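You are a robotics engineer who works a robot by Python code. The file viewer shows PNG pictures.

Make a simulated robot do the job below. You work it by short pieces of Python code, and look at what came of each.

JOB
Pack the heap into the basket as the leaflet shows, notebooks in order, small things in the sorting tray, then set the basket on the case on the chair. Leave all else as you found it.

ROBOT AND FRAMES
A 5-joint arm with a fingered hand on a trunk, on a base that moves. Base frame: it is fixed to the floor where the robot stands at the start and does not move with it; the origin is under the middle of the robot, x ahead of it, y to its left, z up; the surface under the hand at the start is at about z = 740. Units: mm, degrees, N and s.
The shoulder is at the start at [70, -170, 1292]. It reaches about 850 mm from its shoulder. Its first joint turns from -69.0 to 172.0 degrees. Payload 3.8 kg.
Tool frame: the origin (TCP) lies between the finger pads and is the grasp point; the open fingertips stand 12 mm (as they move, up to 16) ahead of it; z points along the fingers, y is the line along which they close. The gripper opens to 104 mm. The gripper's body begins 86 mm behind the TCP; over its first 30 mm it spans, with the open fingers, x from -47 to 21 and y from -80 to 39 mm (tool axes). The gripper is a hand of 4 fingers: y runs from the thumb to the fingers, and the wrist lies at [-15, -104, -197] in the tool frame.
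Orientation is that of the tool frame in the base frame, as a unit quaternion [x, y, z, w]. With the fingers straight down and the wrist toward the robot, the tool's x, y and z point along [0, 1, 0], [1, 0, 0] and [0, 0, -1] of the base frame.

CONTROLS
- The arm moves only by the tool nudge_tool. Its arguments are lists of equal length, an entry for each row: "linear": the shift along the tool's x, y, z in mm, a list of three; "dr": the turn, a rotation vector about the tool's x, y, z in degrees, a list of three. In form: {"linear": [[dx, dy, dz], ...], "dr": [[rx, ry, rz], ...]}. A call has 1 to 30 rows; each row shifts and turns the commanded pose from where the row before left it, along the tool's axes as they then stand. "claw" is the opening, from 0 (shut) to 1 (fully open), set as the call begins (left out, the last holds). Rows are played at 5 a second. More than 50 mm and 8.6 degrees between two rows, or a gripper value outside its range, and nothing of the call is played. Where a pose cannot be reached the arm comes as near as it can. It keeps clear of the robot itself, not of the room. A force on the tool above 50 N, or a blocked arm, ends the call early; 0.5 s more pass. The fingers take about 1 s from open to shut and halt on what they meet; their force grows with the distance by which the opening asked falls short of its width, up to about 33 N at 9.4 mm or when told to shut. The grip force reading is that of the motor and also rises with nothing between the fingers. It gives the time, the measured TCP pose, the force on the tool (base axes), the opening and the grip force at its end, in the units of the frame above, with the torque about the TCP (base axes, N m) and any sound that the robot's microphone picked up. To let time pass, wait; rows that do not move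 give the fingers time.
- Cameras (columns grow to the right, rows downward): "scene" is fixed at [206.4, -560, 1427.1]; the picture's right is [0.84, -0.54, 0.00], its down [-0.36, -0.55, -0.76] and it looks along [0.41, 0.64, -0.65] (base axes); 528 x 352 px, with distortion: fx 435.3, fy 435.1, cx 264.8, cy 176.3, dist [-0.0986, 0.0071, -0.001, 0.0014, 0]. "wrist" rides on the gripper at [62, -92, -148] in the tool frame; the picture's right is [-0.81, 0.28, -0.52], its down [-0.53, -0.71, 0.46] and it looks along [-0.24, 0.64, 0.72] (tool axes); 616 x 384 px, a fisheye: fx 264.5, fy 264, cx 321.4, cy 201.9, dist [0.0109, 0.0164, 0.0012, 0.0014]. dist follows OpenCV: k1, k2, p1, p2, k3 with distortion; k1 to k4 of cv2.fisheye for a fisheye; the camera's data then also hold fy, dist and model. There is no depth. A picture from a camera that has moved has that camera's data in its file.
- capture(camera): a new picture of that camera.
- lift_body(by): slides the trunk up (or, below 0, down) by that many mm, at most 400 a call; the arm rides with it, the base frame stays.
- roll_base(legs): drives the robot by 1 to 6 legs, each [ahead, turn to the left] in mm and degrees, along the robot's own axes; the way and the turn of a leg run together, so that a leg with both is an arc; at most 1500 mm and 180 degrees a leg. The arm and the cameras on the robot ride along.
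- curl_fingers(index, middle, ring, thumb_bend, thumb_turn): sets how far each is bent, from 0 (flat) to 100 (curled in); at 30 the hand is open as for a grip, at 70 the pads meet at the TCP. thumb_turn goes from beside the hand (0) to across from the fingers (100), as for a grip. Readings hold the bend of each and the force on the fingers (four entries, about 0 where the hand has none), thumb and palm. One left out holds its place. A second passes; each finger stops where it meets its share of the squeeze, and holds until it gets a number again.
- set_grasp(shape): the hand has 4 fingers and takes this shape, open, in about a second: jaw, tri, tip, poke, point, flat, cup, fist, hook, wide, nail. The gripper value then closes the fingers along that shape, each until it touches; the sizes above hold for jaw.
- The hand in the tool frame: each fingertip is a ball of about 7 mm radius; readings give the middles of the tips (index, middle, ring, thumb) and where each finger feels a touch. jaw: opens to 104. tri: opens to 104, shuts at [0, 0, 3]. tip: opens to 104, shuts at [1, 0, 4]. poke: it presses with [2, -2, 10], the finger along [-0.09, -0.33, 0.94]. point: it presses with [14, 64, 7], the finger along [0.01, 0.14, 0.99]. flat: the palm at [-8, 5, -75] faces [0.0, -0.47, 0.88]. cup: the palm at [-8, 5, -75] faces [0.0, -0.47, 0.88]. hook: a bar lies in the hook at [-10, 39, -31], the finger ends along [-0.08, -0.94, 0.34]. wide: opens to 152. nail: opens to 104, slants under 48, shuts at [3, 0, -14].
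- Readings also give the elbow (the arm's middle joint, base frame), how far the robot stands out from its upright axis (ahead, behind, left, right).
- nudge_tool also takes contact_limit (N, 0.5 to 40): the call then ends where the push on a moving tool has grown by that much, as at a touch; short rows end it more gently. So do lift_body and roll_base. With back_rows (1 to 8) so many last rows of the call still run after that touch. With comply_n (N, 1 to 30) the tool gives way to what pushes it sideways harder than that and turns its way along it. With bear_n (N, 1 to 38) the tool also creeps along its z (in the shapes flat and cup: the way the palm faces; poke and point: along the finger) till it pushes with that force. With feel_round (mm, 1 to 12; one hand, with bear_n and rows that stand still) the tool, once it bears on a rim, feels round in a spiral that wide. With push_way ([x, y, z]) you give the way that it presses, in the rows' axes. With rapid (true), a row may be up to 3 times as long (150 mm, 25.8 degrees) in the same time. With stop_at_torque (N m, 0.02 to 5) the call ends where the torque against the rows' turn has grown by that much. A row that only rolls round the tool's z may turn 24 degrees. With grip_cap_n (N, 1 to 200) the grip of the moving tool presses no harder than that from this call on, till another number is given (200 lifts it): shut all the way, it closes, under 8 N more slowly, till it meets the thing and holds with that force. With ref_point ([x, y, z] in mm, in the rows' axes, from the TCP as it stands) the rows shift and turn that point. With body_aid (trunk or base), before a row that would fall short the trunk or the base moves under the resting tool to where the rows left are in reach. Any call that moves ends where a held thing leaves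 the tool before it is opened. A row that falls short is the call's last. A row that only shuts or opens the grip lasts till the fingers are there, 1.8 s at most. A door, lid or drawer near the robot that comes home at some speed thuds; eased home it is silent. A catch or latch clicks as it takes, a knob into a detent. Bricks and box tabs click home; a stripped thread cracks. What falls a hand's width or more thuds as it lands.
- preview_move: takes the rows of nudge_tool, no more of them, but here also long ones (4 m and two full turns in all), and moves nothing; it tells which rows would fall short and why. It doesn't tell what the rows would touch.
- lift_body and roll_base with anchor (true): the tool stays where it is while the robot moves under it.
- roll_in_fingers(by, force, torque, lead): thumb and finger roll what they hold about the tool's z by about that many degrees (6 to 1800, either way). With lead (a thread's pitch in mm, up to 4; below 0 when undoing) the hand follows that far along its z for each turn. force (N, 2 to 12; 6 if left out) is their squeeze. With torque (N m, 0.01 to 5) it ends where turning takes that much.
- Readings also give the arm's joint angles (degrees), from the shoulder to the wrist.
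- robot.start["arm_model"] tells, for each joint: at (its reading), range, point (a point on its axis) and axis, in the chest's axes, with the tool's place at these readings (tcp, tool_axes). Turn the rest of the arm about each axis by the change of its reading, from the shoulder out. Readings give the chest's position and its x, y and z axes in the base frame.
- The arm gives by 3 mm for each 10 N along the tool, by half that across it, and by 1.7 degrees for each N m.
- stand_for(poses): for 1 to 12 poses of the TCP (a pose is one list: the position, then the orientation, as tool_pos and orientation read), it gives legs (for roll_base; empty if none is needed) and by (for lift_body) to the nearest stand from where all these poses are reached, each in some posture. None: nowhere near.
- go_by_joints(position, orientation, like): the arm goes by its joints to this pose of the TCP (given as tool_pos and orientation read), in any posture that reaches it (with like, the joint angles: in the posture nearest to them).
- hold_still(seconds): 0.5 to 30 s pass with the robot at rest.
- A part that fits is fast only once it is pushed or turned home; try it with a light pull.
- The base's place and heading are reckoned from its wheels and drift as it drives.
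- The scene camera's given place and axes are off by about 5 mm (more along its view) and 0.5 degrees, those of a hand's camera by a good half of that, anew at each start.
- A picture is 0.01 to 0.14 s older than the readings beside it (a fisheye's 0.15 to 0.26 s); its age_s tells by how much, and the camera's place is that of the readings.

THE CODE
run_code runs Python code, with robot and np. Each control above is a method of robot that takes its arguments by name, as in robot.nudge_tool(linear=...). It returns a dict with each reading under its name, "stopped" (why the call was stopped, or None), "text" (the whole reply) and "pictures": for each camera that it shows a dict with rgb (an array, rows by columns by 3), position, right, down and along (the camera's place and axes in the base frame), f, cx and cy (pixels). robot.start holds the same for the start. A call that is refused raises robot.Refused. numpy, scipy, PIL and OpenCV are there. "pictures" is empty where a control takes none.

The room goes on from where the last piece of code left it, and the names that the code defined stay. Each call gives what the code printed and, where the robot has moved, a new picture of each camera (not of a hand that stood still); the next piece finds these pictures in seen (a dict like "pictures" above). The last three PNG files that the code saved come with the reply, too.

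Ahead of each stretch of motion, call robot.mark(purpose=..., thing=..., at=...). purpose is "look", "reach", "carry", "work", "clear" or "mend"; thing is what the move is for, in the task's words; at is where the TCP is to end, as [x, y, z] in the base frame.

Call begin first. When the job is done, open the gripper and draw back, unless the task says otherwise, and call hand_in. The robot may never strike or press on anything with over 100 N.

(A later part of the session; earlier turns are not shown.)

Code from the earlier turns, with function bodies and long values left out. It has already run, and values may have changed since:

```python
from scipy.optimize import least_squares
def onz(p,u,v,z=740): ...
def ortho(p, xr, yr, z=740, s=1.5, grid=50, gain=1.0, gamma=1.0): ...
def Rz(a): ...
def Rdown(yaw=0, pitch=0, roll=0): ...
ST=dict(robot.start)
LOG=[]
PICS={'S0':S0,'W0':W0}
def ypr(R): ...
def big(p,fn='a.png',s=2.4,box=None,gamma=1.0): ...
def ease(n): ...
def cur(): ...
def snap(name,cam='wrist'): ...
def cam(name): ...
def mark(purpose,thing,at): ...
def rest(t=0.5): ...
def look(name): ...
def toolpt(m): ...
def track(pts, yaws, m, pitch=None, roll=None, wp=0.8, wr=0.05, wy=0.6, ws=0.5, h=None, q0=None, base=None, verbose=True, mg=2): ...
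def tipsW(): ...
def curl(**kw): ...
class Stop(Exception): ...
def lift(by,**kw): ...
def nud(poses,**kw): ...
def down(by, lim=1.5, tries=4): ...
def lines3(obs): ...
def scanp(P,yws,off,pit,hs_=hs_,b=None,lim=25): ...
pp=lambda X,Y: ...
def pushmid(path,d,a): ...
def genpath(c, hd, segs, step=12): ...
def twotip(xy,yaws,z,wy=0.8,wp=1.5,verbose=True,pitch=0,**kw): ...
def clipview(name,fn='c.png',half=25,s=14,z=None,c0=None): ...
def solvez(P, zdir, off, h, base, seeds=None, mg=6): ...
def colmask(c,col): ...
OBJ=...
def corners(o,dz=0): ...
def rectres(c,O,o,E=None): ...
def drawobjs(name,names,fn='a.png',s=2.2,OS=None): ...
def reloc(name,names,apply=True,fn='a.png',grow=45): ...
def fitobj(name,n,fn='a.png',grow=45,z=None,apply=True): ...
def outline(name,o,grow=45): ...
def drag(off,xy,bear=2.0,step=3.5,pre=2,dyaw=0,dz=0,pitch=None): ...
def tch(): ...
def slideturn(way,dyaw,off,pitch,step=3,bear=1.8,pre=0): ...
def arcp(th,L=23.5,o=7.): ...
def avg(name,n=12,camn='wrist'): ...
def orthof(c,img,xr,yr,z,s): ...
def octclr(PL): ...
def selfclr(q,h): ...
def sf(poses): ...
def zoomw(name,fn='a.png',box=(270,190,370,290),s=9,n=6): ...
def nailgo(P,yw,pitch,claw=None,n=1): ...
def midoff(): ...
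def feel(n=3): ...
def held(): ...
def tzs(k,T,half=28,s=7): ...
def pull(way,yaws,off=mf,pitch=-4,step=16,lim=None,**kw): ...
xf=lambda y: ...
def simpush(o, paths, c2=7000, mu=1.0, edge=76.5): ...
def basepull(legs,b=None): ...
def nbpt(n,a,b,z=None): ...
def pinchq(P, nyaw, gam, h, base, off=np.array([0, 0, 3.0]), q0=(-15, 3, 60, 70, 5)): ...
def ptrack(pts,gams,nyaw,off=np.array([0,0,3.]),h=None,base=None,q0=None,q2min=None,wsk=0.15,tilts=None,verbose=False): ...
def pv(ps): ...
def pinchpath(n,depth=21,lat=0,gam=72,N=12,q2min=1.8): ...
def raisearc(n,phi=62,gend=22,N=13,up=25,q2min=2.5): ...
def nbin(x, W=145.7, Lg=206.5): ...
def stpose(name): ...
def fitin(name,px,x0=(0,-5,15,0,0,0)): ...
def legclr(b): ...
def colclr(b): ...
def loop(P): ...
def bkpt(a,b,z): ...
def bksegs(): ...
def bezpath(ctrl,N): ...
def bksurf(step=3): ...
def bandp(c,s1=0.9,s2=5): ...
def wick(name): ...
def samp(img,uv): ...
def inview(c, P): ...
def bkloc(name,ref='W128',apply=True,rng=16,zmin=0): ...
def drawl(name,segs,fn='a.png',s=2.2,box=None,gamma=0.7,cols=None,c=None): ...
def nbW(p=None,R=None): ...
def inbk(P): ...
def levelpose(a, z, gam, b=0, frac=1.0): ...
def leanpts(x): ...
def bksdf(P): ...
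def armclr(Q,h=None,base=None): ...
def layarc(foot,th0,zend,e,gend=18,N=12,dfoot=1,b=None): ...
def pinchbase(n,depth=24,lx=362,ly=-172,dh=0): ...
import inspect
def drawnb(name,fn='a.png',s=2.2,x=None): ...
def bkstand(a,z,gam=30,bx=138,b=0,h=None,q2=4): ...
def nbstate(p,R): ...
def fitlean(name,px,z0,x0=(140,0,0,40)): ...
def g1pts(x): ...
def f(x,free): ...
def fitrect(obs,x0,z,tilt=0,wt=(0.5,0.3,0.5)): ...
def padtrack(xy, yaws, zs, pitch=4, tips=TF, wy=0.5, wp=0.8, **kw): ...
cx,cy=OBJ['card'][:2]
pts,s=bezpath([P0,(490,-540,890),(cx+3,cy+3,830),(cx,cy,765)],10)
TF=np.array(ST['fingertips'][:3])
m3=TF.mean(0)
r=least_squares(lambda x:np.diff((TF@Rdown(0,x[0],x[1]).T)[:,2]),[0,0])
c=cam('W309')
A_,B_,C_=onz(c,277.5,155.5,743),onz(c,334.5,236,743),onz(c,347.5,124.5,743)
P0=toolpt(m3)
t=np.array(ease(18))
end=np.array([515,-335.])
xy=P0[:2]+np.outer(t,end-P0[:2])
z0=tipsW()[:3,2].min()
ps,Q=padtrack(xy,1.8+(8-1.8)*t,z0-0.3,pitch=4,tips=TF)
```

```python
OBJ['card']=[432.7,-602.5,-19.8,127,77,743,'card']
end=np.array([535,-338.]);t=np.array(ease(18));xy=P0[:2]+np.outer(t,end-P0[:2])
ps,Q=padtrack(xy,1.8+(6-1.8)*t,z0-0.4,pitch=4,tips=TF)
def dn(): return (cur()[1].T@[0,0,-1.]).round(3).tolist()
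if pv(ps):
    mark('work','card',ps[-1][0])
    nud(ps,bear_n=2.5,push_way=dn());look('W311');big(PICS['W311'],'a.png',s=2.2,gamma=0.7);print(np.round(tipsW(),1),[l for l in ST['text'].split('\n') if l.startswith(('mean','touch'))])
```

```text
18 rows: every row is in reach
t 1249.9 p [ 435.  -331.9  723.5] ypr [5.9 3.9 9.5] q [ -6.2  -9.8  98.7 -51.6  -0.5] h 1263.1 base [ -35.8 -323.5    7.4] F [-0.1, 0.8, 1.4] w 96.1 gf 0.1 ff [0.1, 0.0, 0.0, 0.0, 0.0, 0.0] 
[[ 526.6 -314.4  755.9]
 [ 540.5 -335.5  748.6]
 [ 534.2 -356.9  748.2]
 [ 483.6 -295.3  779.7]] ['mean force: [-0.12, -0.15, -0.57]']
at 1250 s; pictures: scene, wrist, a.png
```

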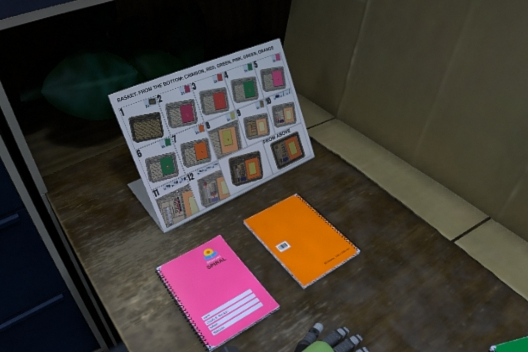

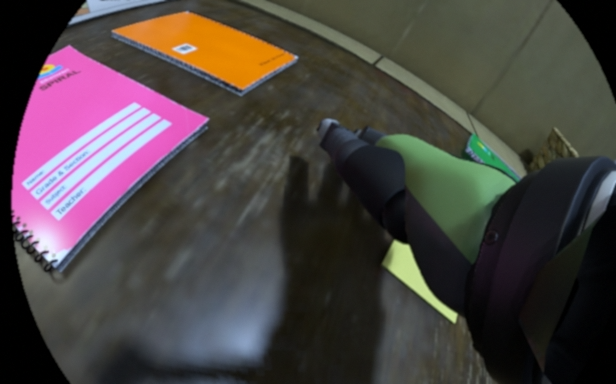

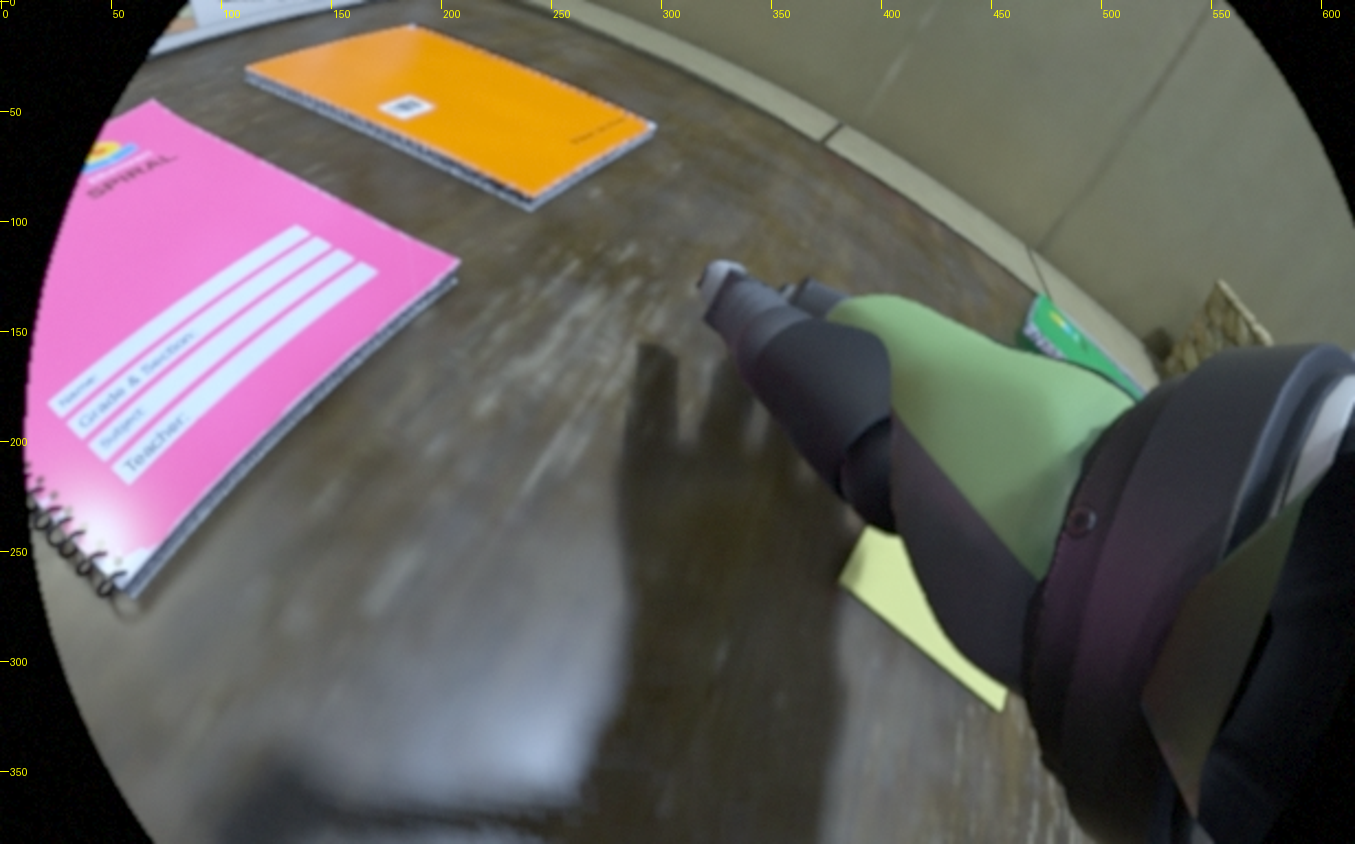

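```python
c=cam('W311');A_,B_=onz(c,381,263.5,743),onz(c,455.5,323,743);D_=onz(c,393,241,743);print(A_,B_,np.linalg.norm(A_-B_),np.degrees(np.arctan2(*(A_-B_)[1::-1])),np.degrees(np.arctan2(*(D_-A_)[1::-1])))
print(LOG[-2]['text'])
ortho(c,(300,640),(-640,-200),z=743,s=2.5,grid=20,gamma=0.7).save('a.png')
big(seen['scene'],'b.png',s=2)
```

```text
[ 435.8 -375.   743. ] [ 420.8 -452.   743. ] 78.45959377414059 78.99249769519487 -11.906194923583975
clock: 1249.9
tool_pos: [422.9, -358.8, 723.5]
orientation: [0.68, 0.728, 0.081, -0.037]
force: [-0.1, 0.8, 1.4]
moment: [-0.02, 0.0, -0.04]
gripper_width: 96.1
gripper_force: 0.1
shape: flat
bend: [1.0, 0.0, 0.0, 71.0, 0.0]
finger forces: [0.1, 0.0, 0.0, 0.0, 0.0, 0.0]
fingertips: [[12.1, 94.9, -24.5], [-11.3, 106.0, -20.2], [-31.7, 97.5, -23.8], [39.6, 55.7, -46.6]]
joint angles: [-6.2, -9.8, 0.0, 98.7, 0.0, -51.6, -0.5]
elbow: [25.5, -434.4, 923.3]
joints allow a turn about the tool's z of: [0.0, 0.0]
trunk travel left (down, up): [-713.0, 227.0]
robot x, y, heading: [-44.7, -330.8, 5.0]
stands out: [580.0, 272.0, 309.0, 309.0]
chest position: [-47.2, -331.0, 1263.1]
chest axes: [[0.9962, 0.087, -0.0001], [-0.087, 0.9962, 0.0], [0.0001, 0.0, 1.0]]
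stops so far: 2, the hardest at 55 N
at 1250 s; pictures: a.png, b.png
```

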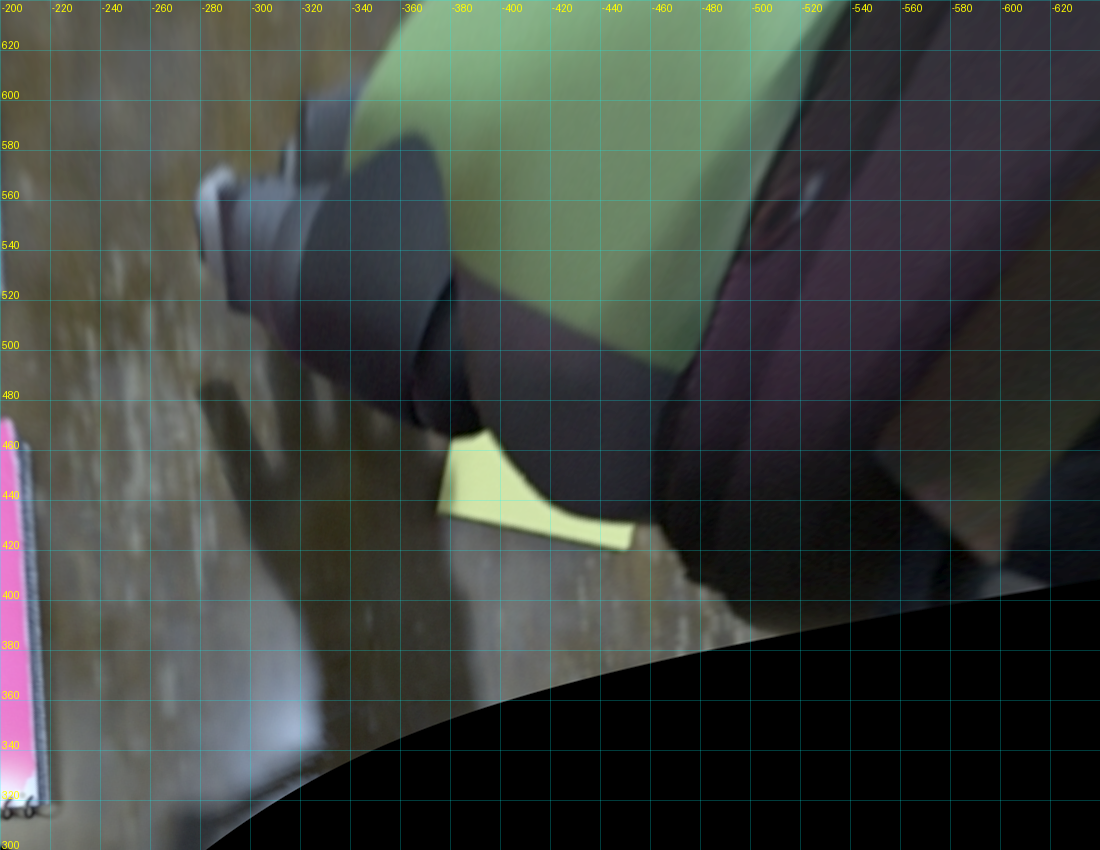

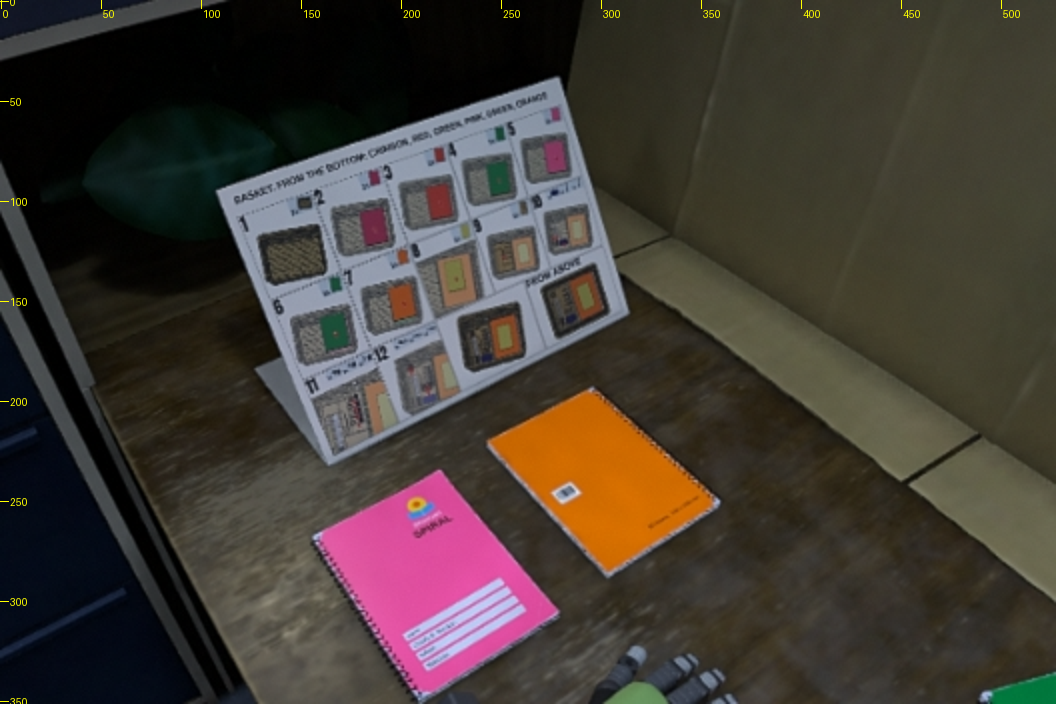

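```python
OBJ['card']=[490.6,-425.6,-11.2,127,77,743,'card']
m32=np.array([-10.7,86.7,-10.])
P0=toolpt(m32);P1=np.r_[OBJ['card'][:2],750.];t=np.array(ease(4));pts=P0+np.outer(t,P1-P0);pts[:,2]=P0[2]+(750-P0[2])*np.minimum(1,t*2.2)
ps,Q=track(pts,5.9+(8-5.9)*t,m32,pitch=3,roll=0,wp=0.8,wr=0.01,wy=0.5,verbose=False)
for (p,R),q in zip(ps,Q): print(p.round(),ypr(R),q.round(),(p+np.array(ST['fingertips'])@R.T)[:,2].round(1))
mark('mend','card',ps[-1][0])
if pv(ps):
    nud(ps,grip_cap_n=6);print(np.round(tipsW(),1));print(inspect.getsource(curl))
```

```text
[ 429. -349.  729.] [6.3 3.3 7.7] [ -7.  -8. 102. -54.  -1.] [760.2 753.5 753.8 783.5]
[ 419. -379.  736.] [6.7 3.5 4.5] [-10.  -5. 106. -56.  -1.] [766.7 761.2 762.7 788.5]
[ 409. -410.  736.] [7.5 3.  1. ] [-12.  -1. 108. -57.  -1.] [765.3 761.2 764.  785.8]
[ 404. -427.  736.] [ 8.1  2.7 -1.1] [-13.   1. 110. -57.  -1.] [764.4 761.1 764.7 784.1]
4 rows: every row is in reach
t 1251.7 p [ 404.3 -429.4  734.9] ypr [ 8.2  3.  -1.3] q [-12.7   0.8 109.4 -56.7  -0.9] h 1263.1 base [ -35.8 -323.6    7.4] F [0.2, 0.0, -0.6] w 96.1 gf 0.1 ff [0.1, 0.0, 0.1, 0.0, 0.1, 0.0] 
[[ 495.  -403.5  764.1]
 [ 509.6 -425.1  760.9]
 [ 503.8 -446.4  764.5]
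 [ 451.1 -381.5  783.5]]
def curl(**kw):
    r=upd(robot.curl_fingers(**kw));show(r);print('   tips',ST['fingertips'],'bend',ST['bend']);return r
at 1252 s; pictures: scene, wrist
```

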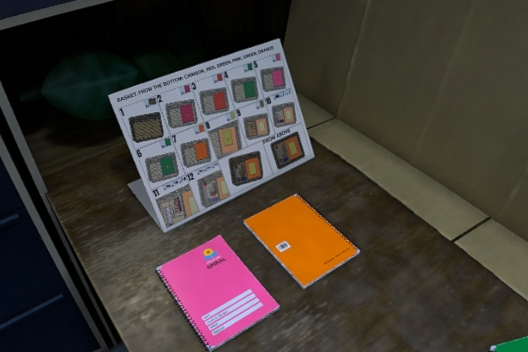

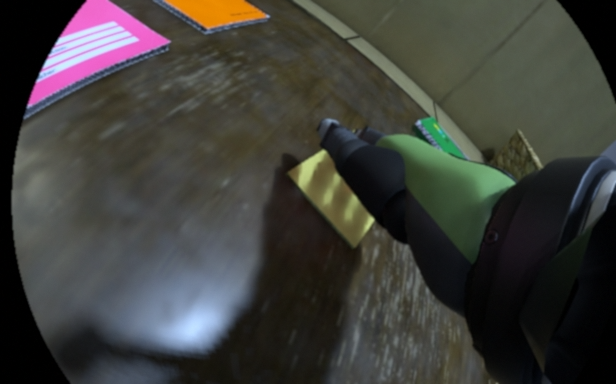

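```python
curl(index=27,middle=24,ring=27);look('W312');tch();print(np.round(tipsW(),1),[l for l in ST['text'].split('\n') if l.startswith(('mean'))]);drawobjs('W312',['card'])
```

```text
t 1252.9 p [ 404.4 -429.8  735. ] ypr [ 8.2  3.  -1.5] q [-12.7   0.8 109.3 -56.7  -0.9] h 1263.1 base [ -35.9 -323.7    7.4] F [0.3, 0.4, 0.3] w 40.1 gf 0.3 ff [0.0, 0.6, 0.0, 0.0, 0.0, 0.0] 
    ['mean force: [-0.2, 0.04, 0.12]', 'touch: [-, [-10.9, 94.0, -3.1], -, -]']
   tips [[8.5, 92.4, -19.6], [-10.5, 95.0, -8.4], [-29.7, 85.8, -13.4], [39.6, 55.7, -46.6]] bend [3.0, 8.0, 10.0, 73.0, 4.0]
tips [8.9, 89.8, -18.0] [40.6, 55.2, -47.2] bend [6.0, 10.0, 15.0, 74.0, 6.0] ff [0.0, 1.6, 0.1, 0.1, 0.0, 0.0] F [0.4, -0.3, 2.0] ['touch: [-, [-11.7, 92.0, -1.8], -, -]'] [[491.2, -406.9, 757.8], [450.9, -380.0, 784.3]]
[[ 491.2 -406.9  757.8]
 [ 497.5 -426.1  747.6]
 [ 488.  -445.4  749.2]
 [ 450.9 -380.   784.3]] ['mean force: [0.63, -0.11, 1.09]']
at 1253 s; pictures: scene, wrist, a.png
```

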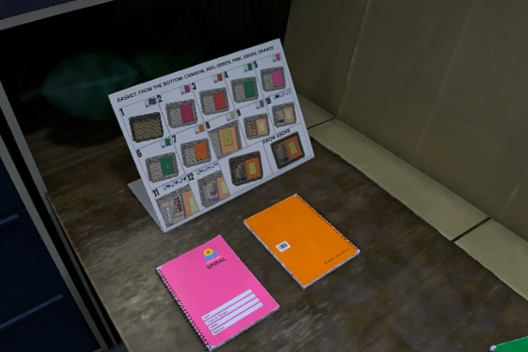

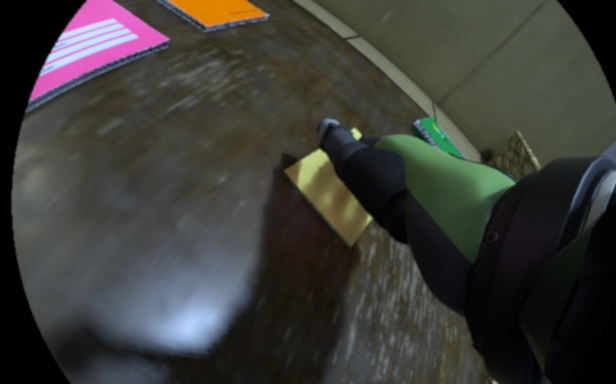

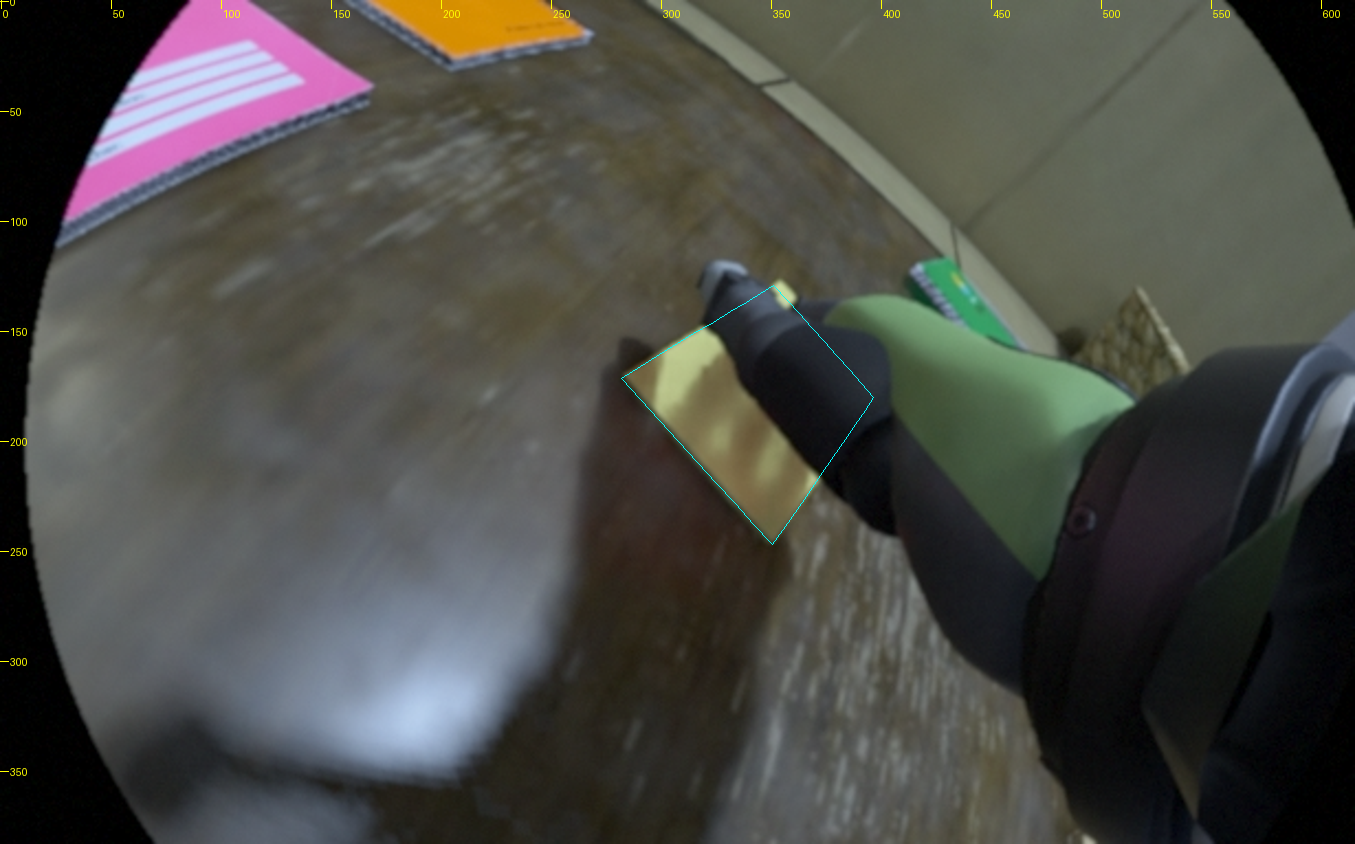

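```python
rest(1.5);tch();print(np.round(tipsW(),1),ST['fingertips'],[l for l in ST['text'].split('\n') if l.startswith(('mean'))])
```

```text
tips [8.1, 87.3, -13.6] [40.6, 55.2, -47.2] bend [9.0, 10.0, 17.0, 74.0, 6.0] ff [0.0, 1.6, 1.2, 0.1, 0.1, 0.0] F [0.4, 0.2, 2.5] ['touch: [-, [-11.1, 91.3, -1.0], [-26.8, 76.9, -0.9], -]'] [[489.1, -408.1, 753.9], [450.7, -380.1, 784.7]]
[[ 489.1 -408.1  753.9]
 [ 496.4 -426.4  748.1]
 [ 485.3 -446.9  748.2]
 [ 450.7 -380.1  784.7]] [[8.1, 87.3, -13.6], [-10.9, 91.5, -7.0], [-29.5, 77.5, -7.4], [40.6, 55.2, -47.2]] ['mean force: [1.01, -0.07, 2.61]']
at 1255 s; pictures: scene, wrist
```

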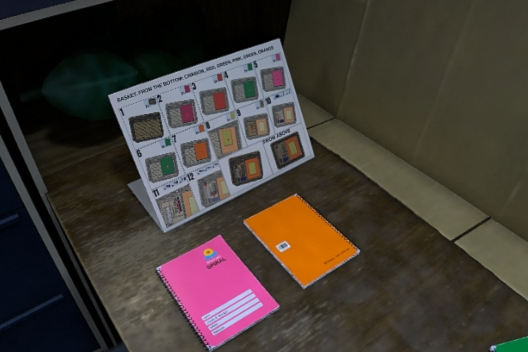

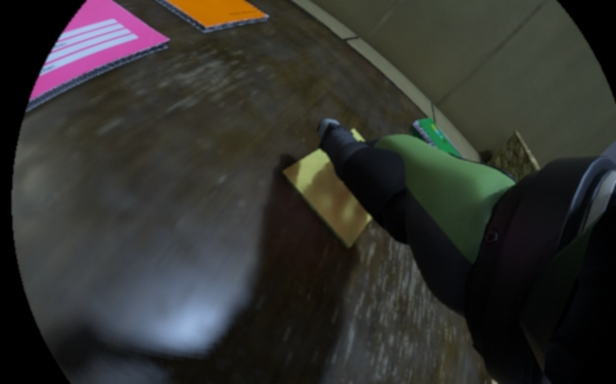

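```python
Tn=np.array(ST['fingertips'][:3]);mm_=Tn[1:].mean(0);P0=toolpt(mm_);t=np.array(ease(9));pts=P0+np.outer(t,[42,98,-0.5])
ps,Q=track(pts,[8.2]*9,mm_,pitch=3,roll=0,wp=0.8,wr=0.01,wy=0.5,verbose=False);print(ypr(ps[-1][1]),Q[-1].round())
if pv(ps):
    nud(ps);tch();look('W313');tch();print(np.round(tipsW(),1),[l for l in ST['text'].split('\n') if l.startswith(('mean'))]);OBJ['card'][:2]=[532,-328];drawobjs('W313',['card'])
```

```text
[8.2 3.  8.3] [ -4. -10. 100. -56.  -2.]
9 rows: every row is in reach
t 1257.2 p [ 446.3 -333.1  741.8] ypr [7.7 2.9 8.6] q [ -3.7  -9.7 100.3 -56.8  -1.9] h 1263.1 base [ -36.4 -323.9    7.4] F [0.0, -1.0, 3.3] w 40.9 gf 1.9 ff [0.0, 1.0, 2.4, 0.1, 0.0, 0.1] 
    ['touch: [-, [-11.3, 87.9, 1.8], [-31.6, 76.6, -1.7], -]']
tips [6.6, 72.7, -5.6] [40.6, 55.2, -47.2] bend [21.0, 13.0, 17.0, 74.0, 6.0] ff [0.0, 1.0, 2.4, 0.1, 0.0, 0.1] F [0.0, -1.0, 3.3] ['touch: [-, [-11.3, 87.9, 1.8], [-31.6, 76.6, -1.7], -]'] [[517.1, -317.8, 752.0], [493.8, -293.2, 797.3]]
tips [7.3, 71.3, -3.3] [40.6, 55.2, -47.2] bend [23.0, 13.0, 18.0, 74.0, 7.0] ff [0.0, 0.9, 2.3, 0.1, 0.1, 0.0] F [0.4, -1.2, 2.5] ['touch: [-, [-12.2, 88.1, 1.9], [-29.1, 75.6, -2.5], -]'] [[515.9, -316.6, 749.8], [494.0, -292.9, 797.3]]
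[[ 515.9 -316.6  749.8]
 [ 535.8 -332.4  747.9]
 [ 527.2 -353.4  747.6]
 [ 494.  -292.9  797.3]] ['mean force: [-0.49, -0.92, 3.36]']
at 1258 s; pictures: scene, wrist, a.png
```

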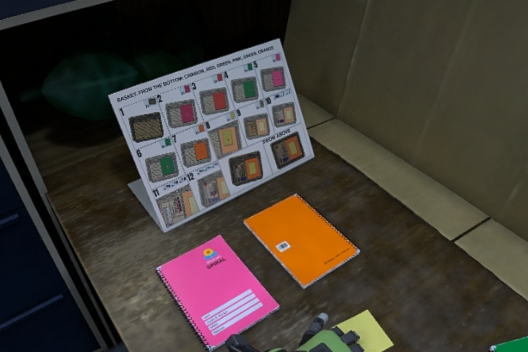

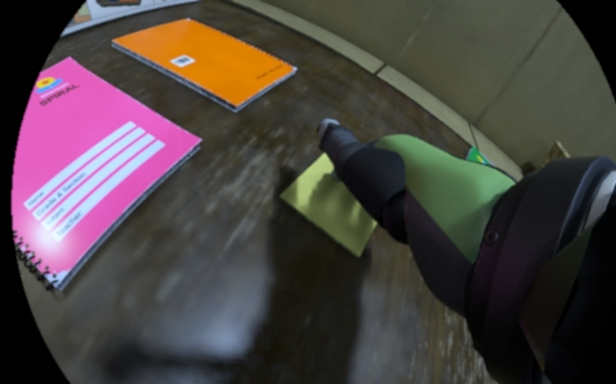

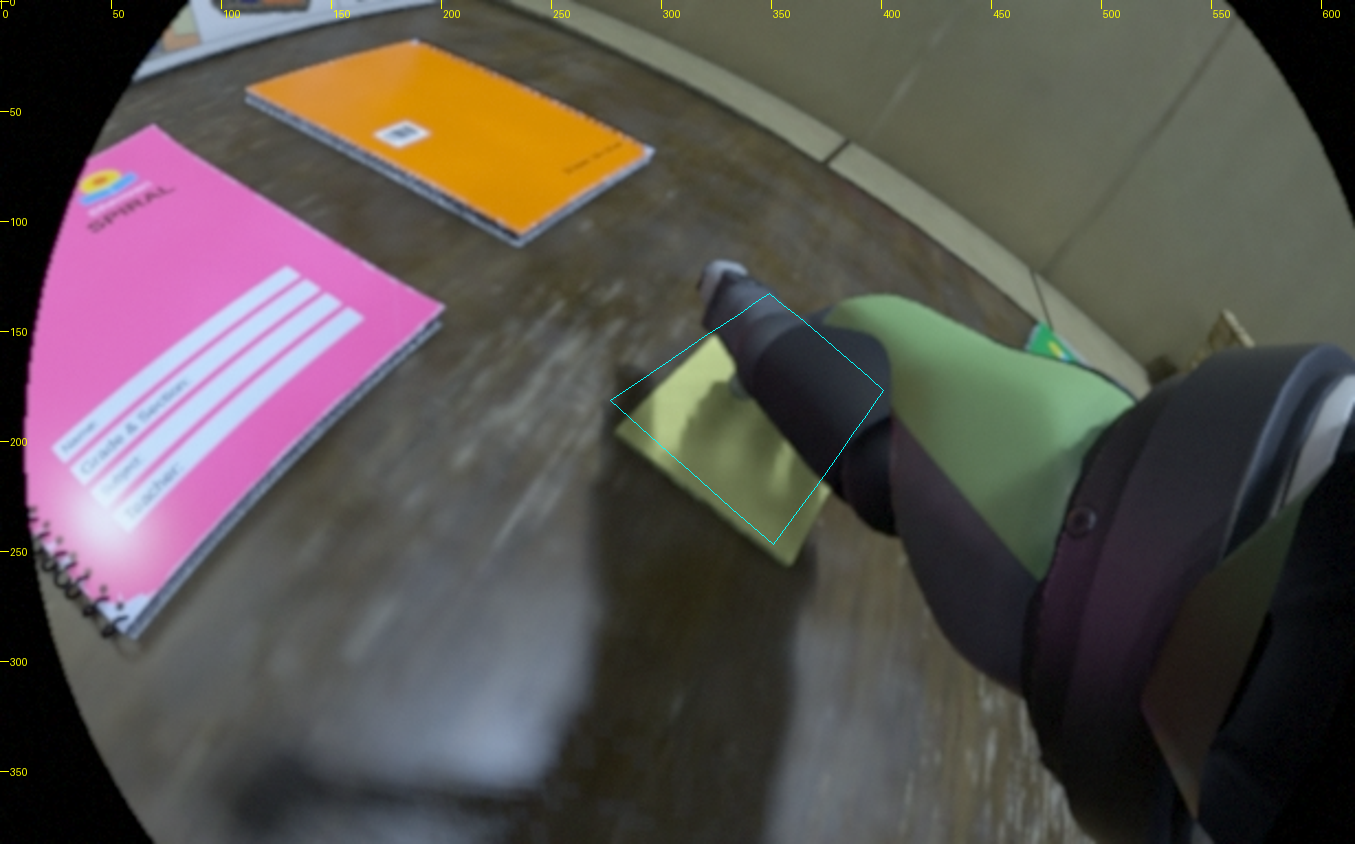

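```python
c=cam('W313');A_,B_=onz(c,279,194.5,743),onz(c,360,257.5,743);a_=np.degrees(np.arctan2(*(A_-B_)[1::-1]))-90;print(A_,B_,a_)
OBJ['card'][:3]=[*((A_+B_)/2+Rz(a_)@[63.5,0,0])[:2],a_];print(OBJ['card'])
mark('reach','green notebook',[680,-590,745])
curl(index=11,middle=6,ring=11)
Tn=np.array(ST['fingertips'][:3]);m33=np.array([-11,83,-7.])
P0=toolpt(m33);P1=nbpt('g1',22,-3,z=753+6.5+2);print(P0,P1)
pts,s=bezpath([P0,P0+[10,-10,45],P1+[-20,20,50],P1+[0,0,8]],10)
ps,Q=track(pts,7.7+(-14-7.7)*s,m33,pitch=3+(0-3)*s,roll=0,wp=0.8,wr=0.01,wy=0.5,verbose=False)
for (p,R),q in zip(ps,Q): print(p.round(),ypr(R),q.round(),(p+np.array(ST['fingertips'])@R.T)[:,2].round(1))
pv(ps)
```

```text
[ 467.1 -285.6  743. ] [ 458.4 -363.2  743. ] -6.4246558096273105
[np.float64(525.85897981742), np.float64(-331.4721631829124), np.float64(-6.4246558096273105), 127, 77, 743, 'card']
t 1259.0 p [ 445.9 -329.3  740.4] ypr [8.  2.5 8.7] q [ -3.4  -9.9  99.9 -57.3  -1.9] h 1263.1 base [ -35.9 -323.6    7.4] F [-0.5, 0.5, 0.7] w 39.2 gf 0.2 ff [0.0, 0.2, 0.1, 0.1, 0.1, 0.0] 
    ['mean force: [-0.31, -0.12, 0.89]']
   tips [[10.1, 82.6, -10.6], [-9.5, 96.8, -11.3], [-31.2, 85.2, -12.0], [39.4, 56.1, -46.7]] bend [13.0, 7.0, 11.0, 74.0, 6.0]
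[ 529.5 -329.5  749.2] [ 770.  -602.2  761.5]
[ 454. -336.  753.] [6.3 2.3 9.4] [ -2.  -9. 101. -60.   1.] [768.6 766.7 763.4 807.9]
[ 477. -359.  765.] [4.4 2.5 8.1] [  1.  -6. 101. -62.   4.] [780.7 779.2 776.4 819.4]
[ 506. -389.  774.] [2.2 2.4 6. ] [  5.  -2.  98. -64.   7.] [788.9 788.2 786.1 826.7]
[ 536. -419.  780.] [-0.3  2.   4. ] [ 10.   2.  94. -65.   9.] [793.8 793.7 792.5 831. ]
[ 566. -449.  783.] [-3.   1.5  2.1] [ 15.   5.  88. -65.  12.] [796.5 796.9 796.4 833. ]
[ 596. -479.  785.] [-5.7  1.1  0.5] [ 20.   8.  80. -63.  13.] [797.2 798.  798.3 833.1]
[ 627. -509.  784.] [-8.3  0.8 -0.8] [ 26.  10.  71. -60.  14.] [795.8 796.9 797.8 831.1]
[ 657. -539.  780.] [-10.8   0.8  -1.6] [ 33.  12.  58. -55.  14.] [791.2 792.6 793.7 826.1]
[ 682. -562.  771.] [-12.9   0.6  -1.5] [ 40.  14.  43. -48.  15.] [782.6 784.  785.2 817.7]
[ 692. -571.  763.] [-14.3  -0.5  -1. ] [ 46.  14.  29. -41.  14.] [772.7 773.6 774.8 808.6]
10 rows: every row is in reach
at 1259 s; pictures: scene, wrist
```

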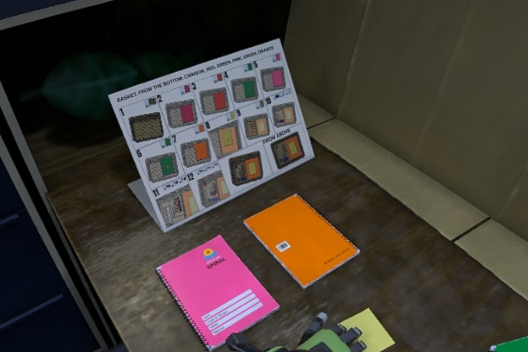

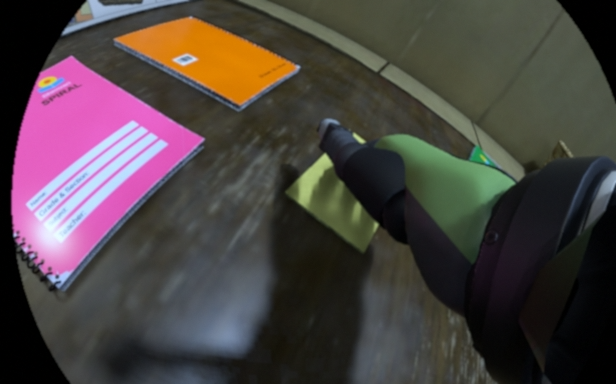

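```python
nud(ps,grip_cap_n=9);lift(-10);look('W314');drawobjs('W314',['g1','g2']);print(np.round(tipsW(),1))
curl(index=27,middle=22,ring=27);rest();tch();print(np.round(tipsW(),1),[l for l in ST['text'].split('\n') if l.startswith(('mean'))])
```

```text
t 1261.7 p [ 690.3 -571.6  763.8] ypr [-14.2  -0.3  -1.2] q [ 44.8  13.8  32.4 -42.6  14.4] h 1263.1 base [ -36.1 -323.8    7.4] F [-0.9, 0.8, -0.4] w 39.4 gf 0.1 ff [0.0, 0.0, 0.1, 0.0, 0.0, 0.0] 
t 1262.5 p [ 690.5 -571.6  755.2] ypr [-14.2  -0.2  -1.3] q [ 44.5  13.8  33.5 -43.2  14.4] h 1251.1 base [ -36.2 -323.3    7.4] F [1.0, -1.1, 0.1] w 39.4 gf 0.0 ff [0.0, 0.0, 0.0, 0.0, 0.0, 0.0] 
[[ 774.  -582.3  767.2]
 [ 782.2 -605.3  767. ]
 [ 764.8 -622.7  767.5]
 [ 754.1 -546.5  800.8]]
t 1264.3 p [ 691.7 -571.6  757.8] ypr [-14.2  -0.1  -1.2] q [ 44.5  13.9  33.7 -43.1  14.4] h 1251.2 base [ -36.2 -323.4    7.4] F [1.5, -0.8, 1.6] w 41.9 gf 0.9 ff [0.1, 1.4, 0.7, 0.0, 0.0, 0.0] 
    ['mean force: [-0.12, -0.17, 0.32]', 'touch: [-, [-10.5, 80.2, 5.3], [-28.8, 66.0, 3.8], -]']
   tips [[6.2, 73.2, -4.1], [-11.1, 81.4, -0.9], [-27.9, 67.2, -2.3], [40.7, 55.5, -46.9]] bend [20.0, 17.0, 25.0, 74.0, 14.0]
tips [6.7, 67.5, -0.5] [40.1, 55.4, -47.0] bend [24.0, 19.0, 28.0, 74.0, 19.0] ff [0.2, 2.0, 1.5, 0.0, 0.0, 0.1] F [1.7, -0.4, 2.5] ['touch: [-, [-10.7, 77.2, 5.5], [-28.7, 63.1, 6.3], -]'] [[759.3, -582.2, 758.7], [755.6, -545.7, 804.3]]
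[[ 759.3 -582.2  758.7]
 [ 765.7 -602.1  757.5]
 [ 745.7 -615.4  758.3]
 [ 755.6 -545.7  804.3]] ['mean force: [1.78, -0.54, 3.19]']
at 1265 s; pictures: scene, wrist, a.png
```

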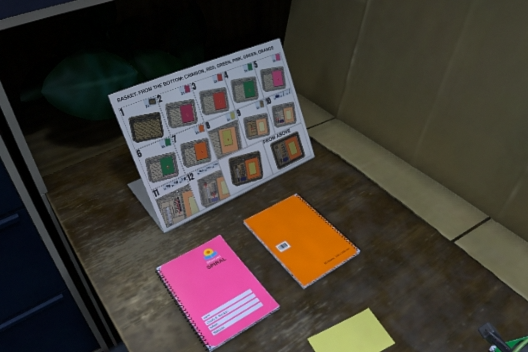

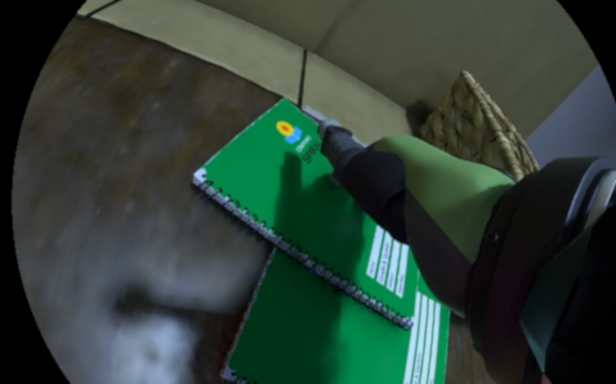

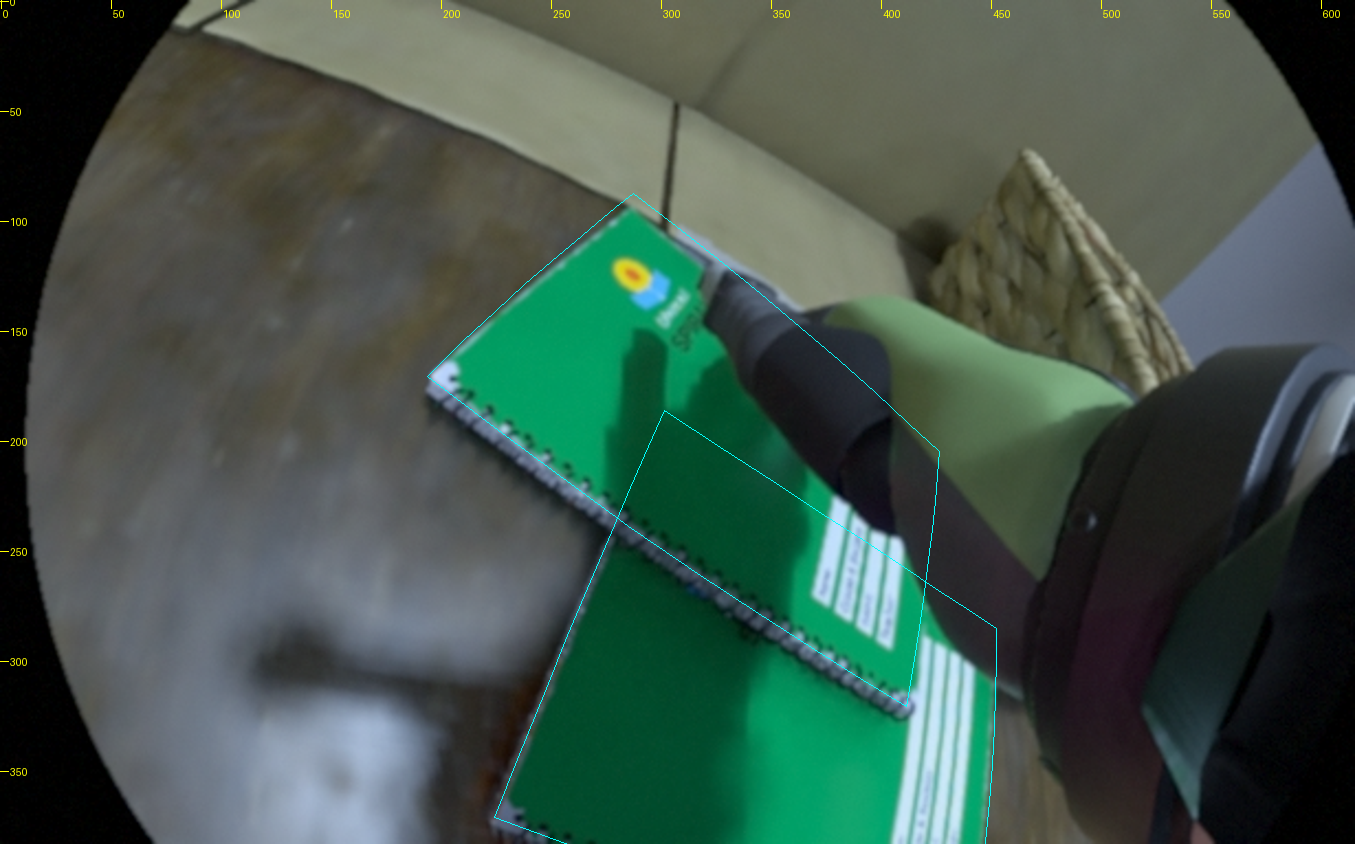

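```python
def pdrag(way,dyaw,pitch=None,step=14,**kw):
    # way: offsets of the pads' middle from where it is now
    mm=np.array(ST['fingertips'][:3]).mean(0);P0=toolpt(mm);e=ypr(cur()[1]);W=np.vstack([np.zeros(3),way]);S=np.r_[0,np.cumsum(np.linalg.norm(np.diff(W[:,:2],axis=0),axis=1))]
    n=max(2,int(np.ceil(S[-1]/step))+1);s=np.array(ease(n))*S[-1];pts=P0+np.stack([np.interp(s,S,W[:,k]) for k in range(3)],1)
    ps,Q=track(pts,e[0]+dyaw*s/S[-1],mm,pitch=e[1]+((e[1] if pitch is None else pitch)-e[1])*s/S[-1],roll=0,wp=0.8,wr=0.01,wy=0.5,verbose=False);print('end',ypr(ps[-1][1]),Q[-1].round())
    if not pv(ps): raise Stop('short')
    nud(ps,**kw);rest();print(np.round(tipsW()[:3],1).tolist(),ST['bend'],ST['finger forces'],[l for l in ST['text'].split('\n') if l.startswith(('mean'))])
mark('work','green notebook',[300,-490,745])
pdrag([[-58,14,2.5]],3,step=12);snap('W315');OBJ['g1'][:2]=[690,-578];OBJ['g1'][5]=757.8;drawobjs('W315',['g1','g2'])
```

```text
end [-11.    0.5  -4. ] [ 28.  14.  64. -57.  14.]
6 rows: every row is in reach
t 1266.6 p [ 632.8 -561.4  761.6] ypr [-11.5   0.8  -3.7] q [ 27.7  14.3  64.3 -56.7  15. ] h 1251.2 base [ -36.7 -323.2    7.4] F [0.0, 0.5, 3.7] w 44.5 gf 2.5 ff [2.2, 2.6, 0.1, 0.0, 0.0, 0.1] 
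    ['touch: [[6.0, 63.4, 6.3], [-8.1, 78.6, 8.1], -, -]']
[[694.3, -567.8, 761.5], [703.6, -587.2, 761.6], [690.0, -601.2, 766.7]] [27.0, 20.0, 27.0, 74.0, 19.0] [2.8, 2.7, 0.0, 0.1, 0.0, 0.1] ['mean force: [1.43, 0.14, 4.78]']
at 1267 s; pictures: scene, wrist, a.png
```

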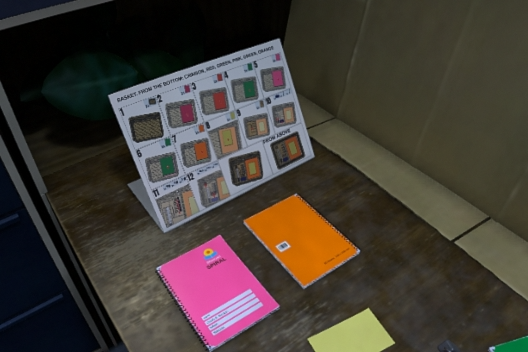

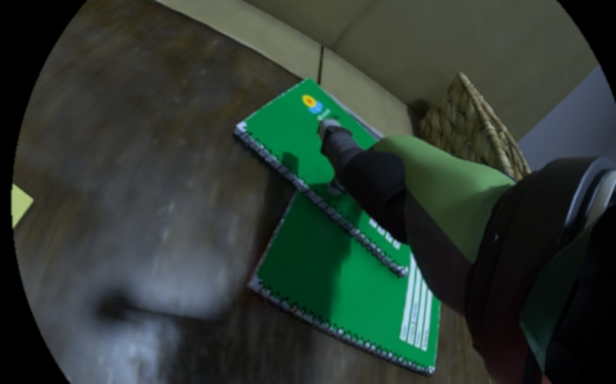

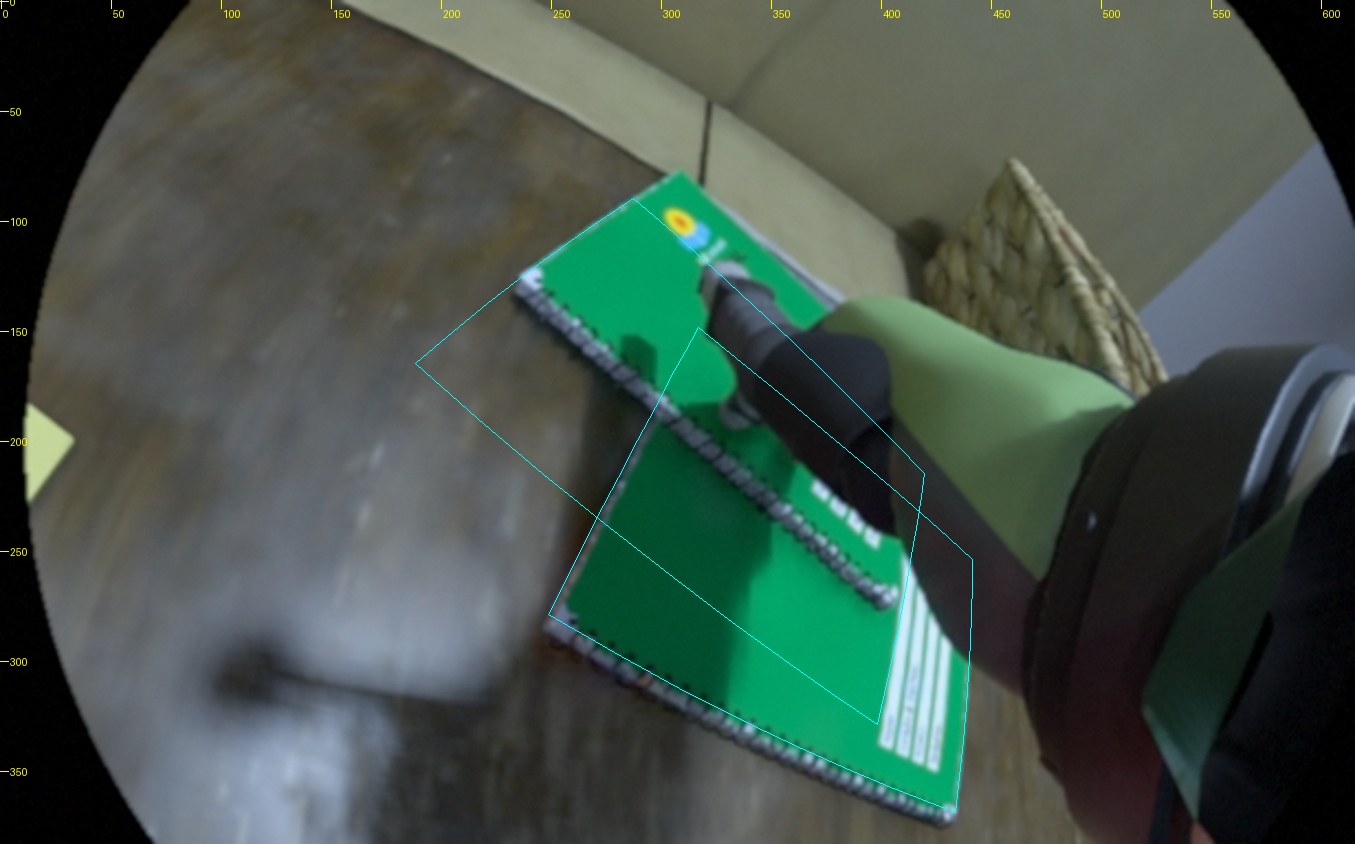

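```python
for r in LOG[-8:]:
    if r.get('touch'): print(r['clock'],r['bend'],r['force'],r['finger forces'],[None if t is None else np.round(np.array(t)-f,1).tolist() for t,f in zip(r['touch'],r['fingertips'])])
x1=fitrect({'W315':[(236,123),(310,77),(np.nan,np.nan),(406,270)]},[745,-590,-18],755,2,wt=(0.3,0.1,0.5))
x0_=fitrect({'W314':[(195,169),(287.5,94),(np.nan,np.nan),(414,319)]},[745,-590,-18],755,2,wt=(0.3,0.1,0.5))
print(np.round(tipsW(),1))
```

```text
1264.3 [20.0, 17.0, 25.0, 74.0, 14.0] [1.5, -0.8, 1.6] [0.1, 1.4, 0.7, 0.0, 0.0, 0.0] [None, [0.6, -1.2, 6.2], [-0.9, -1.2, 6.1], None]
1264.9 [24.0, 19.0, 28.0, 74.0, 19.0] [1.7, -0.4, 2.5] [0.2, 2.0, 1.5, 0.0, 0.0, 0.1] [None, [0.3, -1.3, 4.3], [0.1, 0.8, 5.7], None]
1266.6 [27.0, 20.0, 27.0, 74.0, 19.0] [0.0, 0.5, 3.7] [2.2, 2.6, 0.1, 0.0, 0.0, 0.1] [[0.1, -0.1, 5.1], [3.2, 2.5, 5.7], None, None]
1267.1 [27.0, 20.0, 27.0, 74.0, 19.0] [1.4, -0.4, 5.4] [2.8, 2.7, 0.0, 0.1, 0.0, 0.1] [[-0.5, -0.4, 6.0], [3.3, 4.9, 6.2], None, None]
[ 752.  -595.2  754.1  -19.9   -1.2   -2.1] [ 0.3 -0.1 -0.3 -0.2 -0.1  0.2 -0.3 -0.3 -1.1]
[ 751.9 -593.5  752.5  -19.5    1.9   -2.5] [ 0.4 -0.1 -0.5 -0.5  0.   0.4 -0.8 -0.  -1.3]
[[ 694.3 -567.8  761.5]
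 [ 703.6 -587.2  761.6]
 [ 690.  -601.2  766.7]
 [ 694.8 -530.2  807.1]]
at 1267 s; pictures: none, as the robot has not moved
```

```python
OBJ['g1']=[751,-594,-19,145.7,206.5,755,'green']
mark('mend','green notebook',[680,-575,743])
curl(index=2,middle=0,ring=2)
m34=np.array([-10.7,91,-13.5]);P0=toolpt(m34);P1=nbpt('g1',16,-3,z=757);t=np.array(ease(4))
ps,Q=track(P0+np.outer(t,P1-P0),-11.5+(-14+11.5)*t,m34,pitch=1,roll=0,wp=0.8,wr=0.01,wy=0.5,verbose=False)
for (p,R),q in zip(ps,Q): print(p.round(),ypr(R),q.round(),(p+np.array(ST['fingertips'])@R.T)[:,2].round(1))
if pv(ps):
    nud(ps,grip_cap_n=14);print(np.round(tipsW(),1))
    curl(index=17,middle=12,ring=17);rest();print(np.round(tipsW(),1),ST['bend'],ST['finger forces'],[l for l in ST['text'].split('\n') if l.startswith(('mean'))],[None if t is None else np.round(np.array(t)-f,1).tolist() for t,f in zip(ST['touch'],ST['fingertips'])])
```

```text
t 1268.4 p [ 631.  -561.6  759.9] ypr [-11.5   0.3  -3.7] q [ 27.6  14.3  64.4 -57.1  15. ] h 1249.4 base [ -36.5 -322.6    7.3] F [-1.8, -1.0, 4.4] w 42.6 gf 1.8 ff [4.6, 0.0, 0.0, 0.0, 0.0, 0.0] 
    ['mean force: [-1.33, -0.58, 4.74]', 'touch: [[8.7, 64.9, 5.7], -, -, -]']
   tips [[7.8, 64.6, 0.4], [-9.9, 95.5, -10.0], [-31.6, 85.3, -12.0], [40.1, 55.4, -47.0]] bend [25.0, 8.0, 12.0, 74.0, 12.0]
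[ 640. -563.  756.] [-12.    0.7  -3.2] [ 29.  14.  61. -55.  15.] [756.1 767.9 770.9 801.5]
[ 655. -566.  750.] [-12.7   1.1  -2.4] [ 33.  14.  53. -50.  15.] [750.6 762.3 765.  796.4]
[ 671. -569.  744.] [-13.4   1.2  -1.6] [ 37.  14.  44. -45.  15.] [745.2 756.8 759.2 791.5]
[ 680. -570.  742.] [-14.1   0.8  -1. ] [ 41.  14.  37. -42.  16.] [742.4 753.5 755.7 789.1]
4 rows: every row is in reach
t 1269.7 p [ 682.4 -568.9  745.3] ypr [-13.7   2.1  -0.9] q [ 40.4  13.8  38.1 -41.5  15.4] h 1250.3 base [ -38.7 -322.2    7.3] F [-2.0, 0.9, 8.3] w 39.6 gf 4.2 ff [8.5, 0.1, 0.0, 0.0, 0.1, 0.0] 
    ['touch: [[10.0, 80.2, -4.8], -, -, -]']
[[ 763.4 -578.3  756.1]
 [ 781.6 -603.   768. ]
 [ 767.  -622.4  772.1]
 [ 744.2 -542.   793.7]]
t 1271.0 p [ 682.7 -570.3  745.3] ypr [-13.6   1.6  -1.1] q [ 41.   13.8  37.1 -41.5  15. ] h 1251.0 base [ -36.8 -323.3    7.4] F [3.2, -0.1, 6.4] w 38.3 gf 2.8 ff [0.4, 1.8, 4.4, 0.0, 0.1, 0.1] 
    ['mean force: [-0.24, -0.44, 6.56]', 'touch: [[12.0, 83.7, -5.8], [-9.8, 95.7, -3.7], [-30.5, 81.4, -4.2], -]']
   tips [[11.6, 85.4, -12.0], [-11.1, 97.3, -10.4], [-29.7, 82.3, -10.1], [40.8, 55.7, -47.0]] bend [10.0, 7.0, 14.0, 74.0, 6.0]
[[ 767.2 -578.2  759.7]
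 [ 773.2 -603.1  757.8]
 [ 753.6 -618.1  758.8]
 [ 745.6 -542.6  793.6]] [10.0, 7.0, 14.0, 74.0, 6.0] [0.6, 2.0, 4.5, 0.0, 0.0, 0.0] ['mean force: [2.42, -0.43, 6.57]'] [[-0.8, -0.8, 6.7], [-0.2, -0.9, 4.5], [0.4, 1.5, 5.1], None]
at 1271 s; pictures: scene, wrist
```

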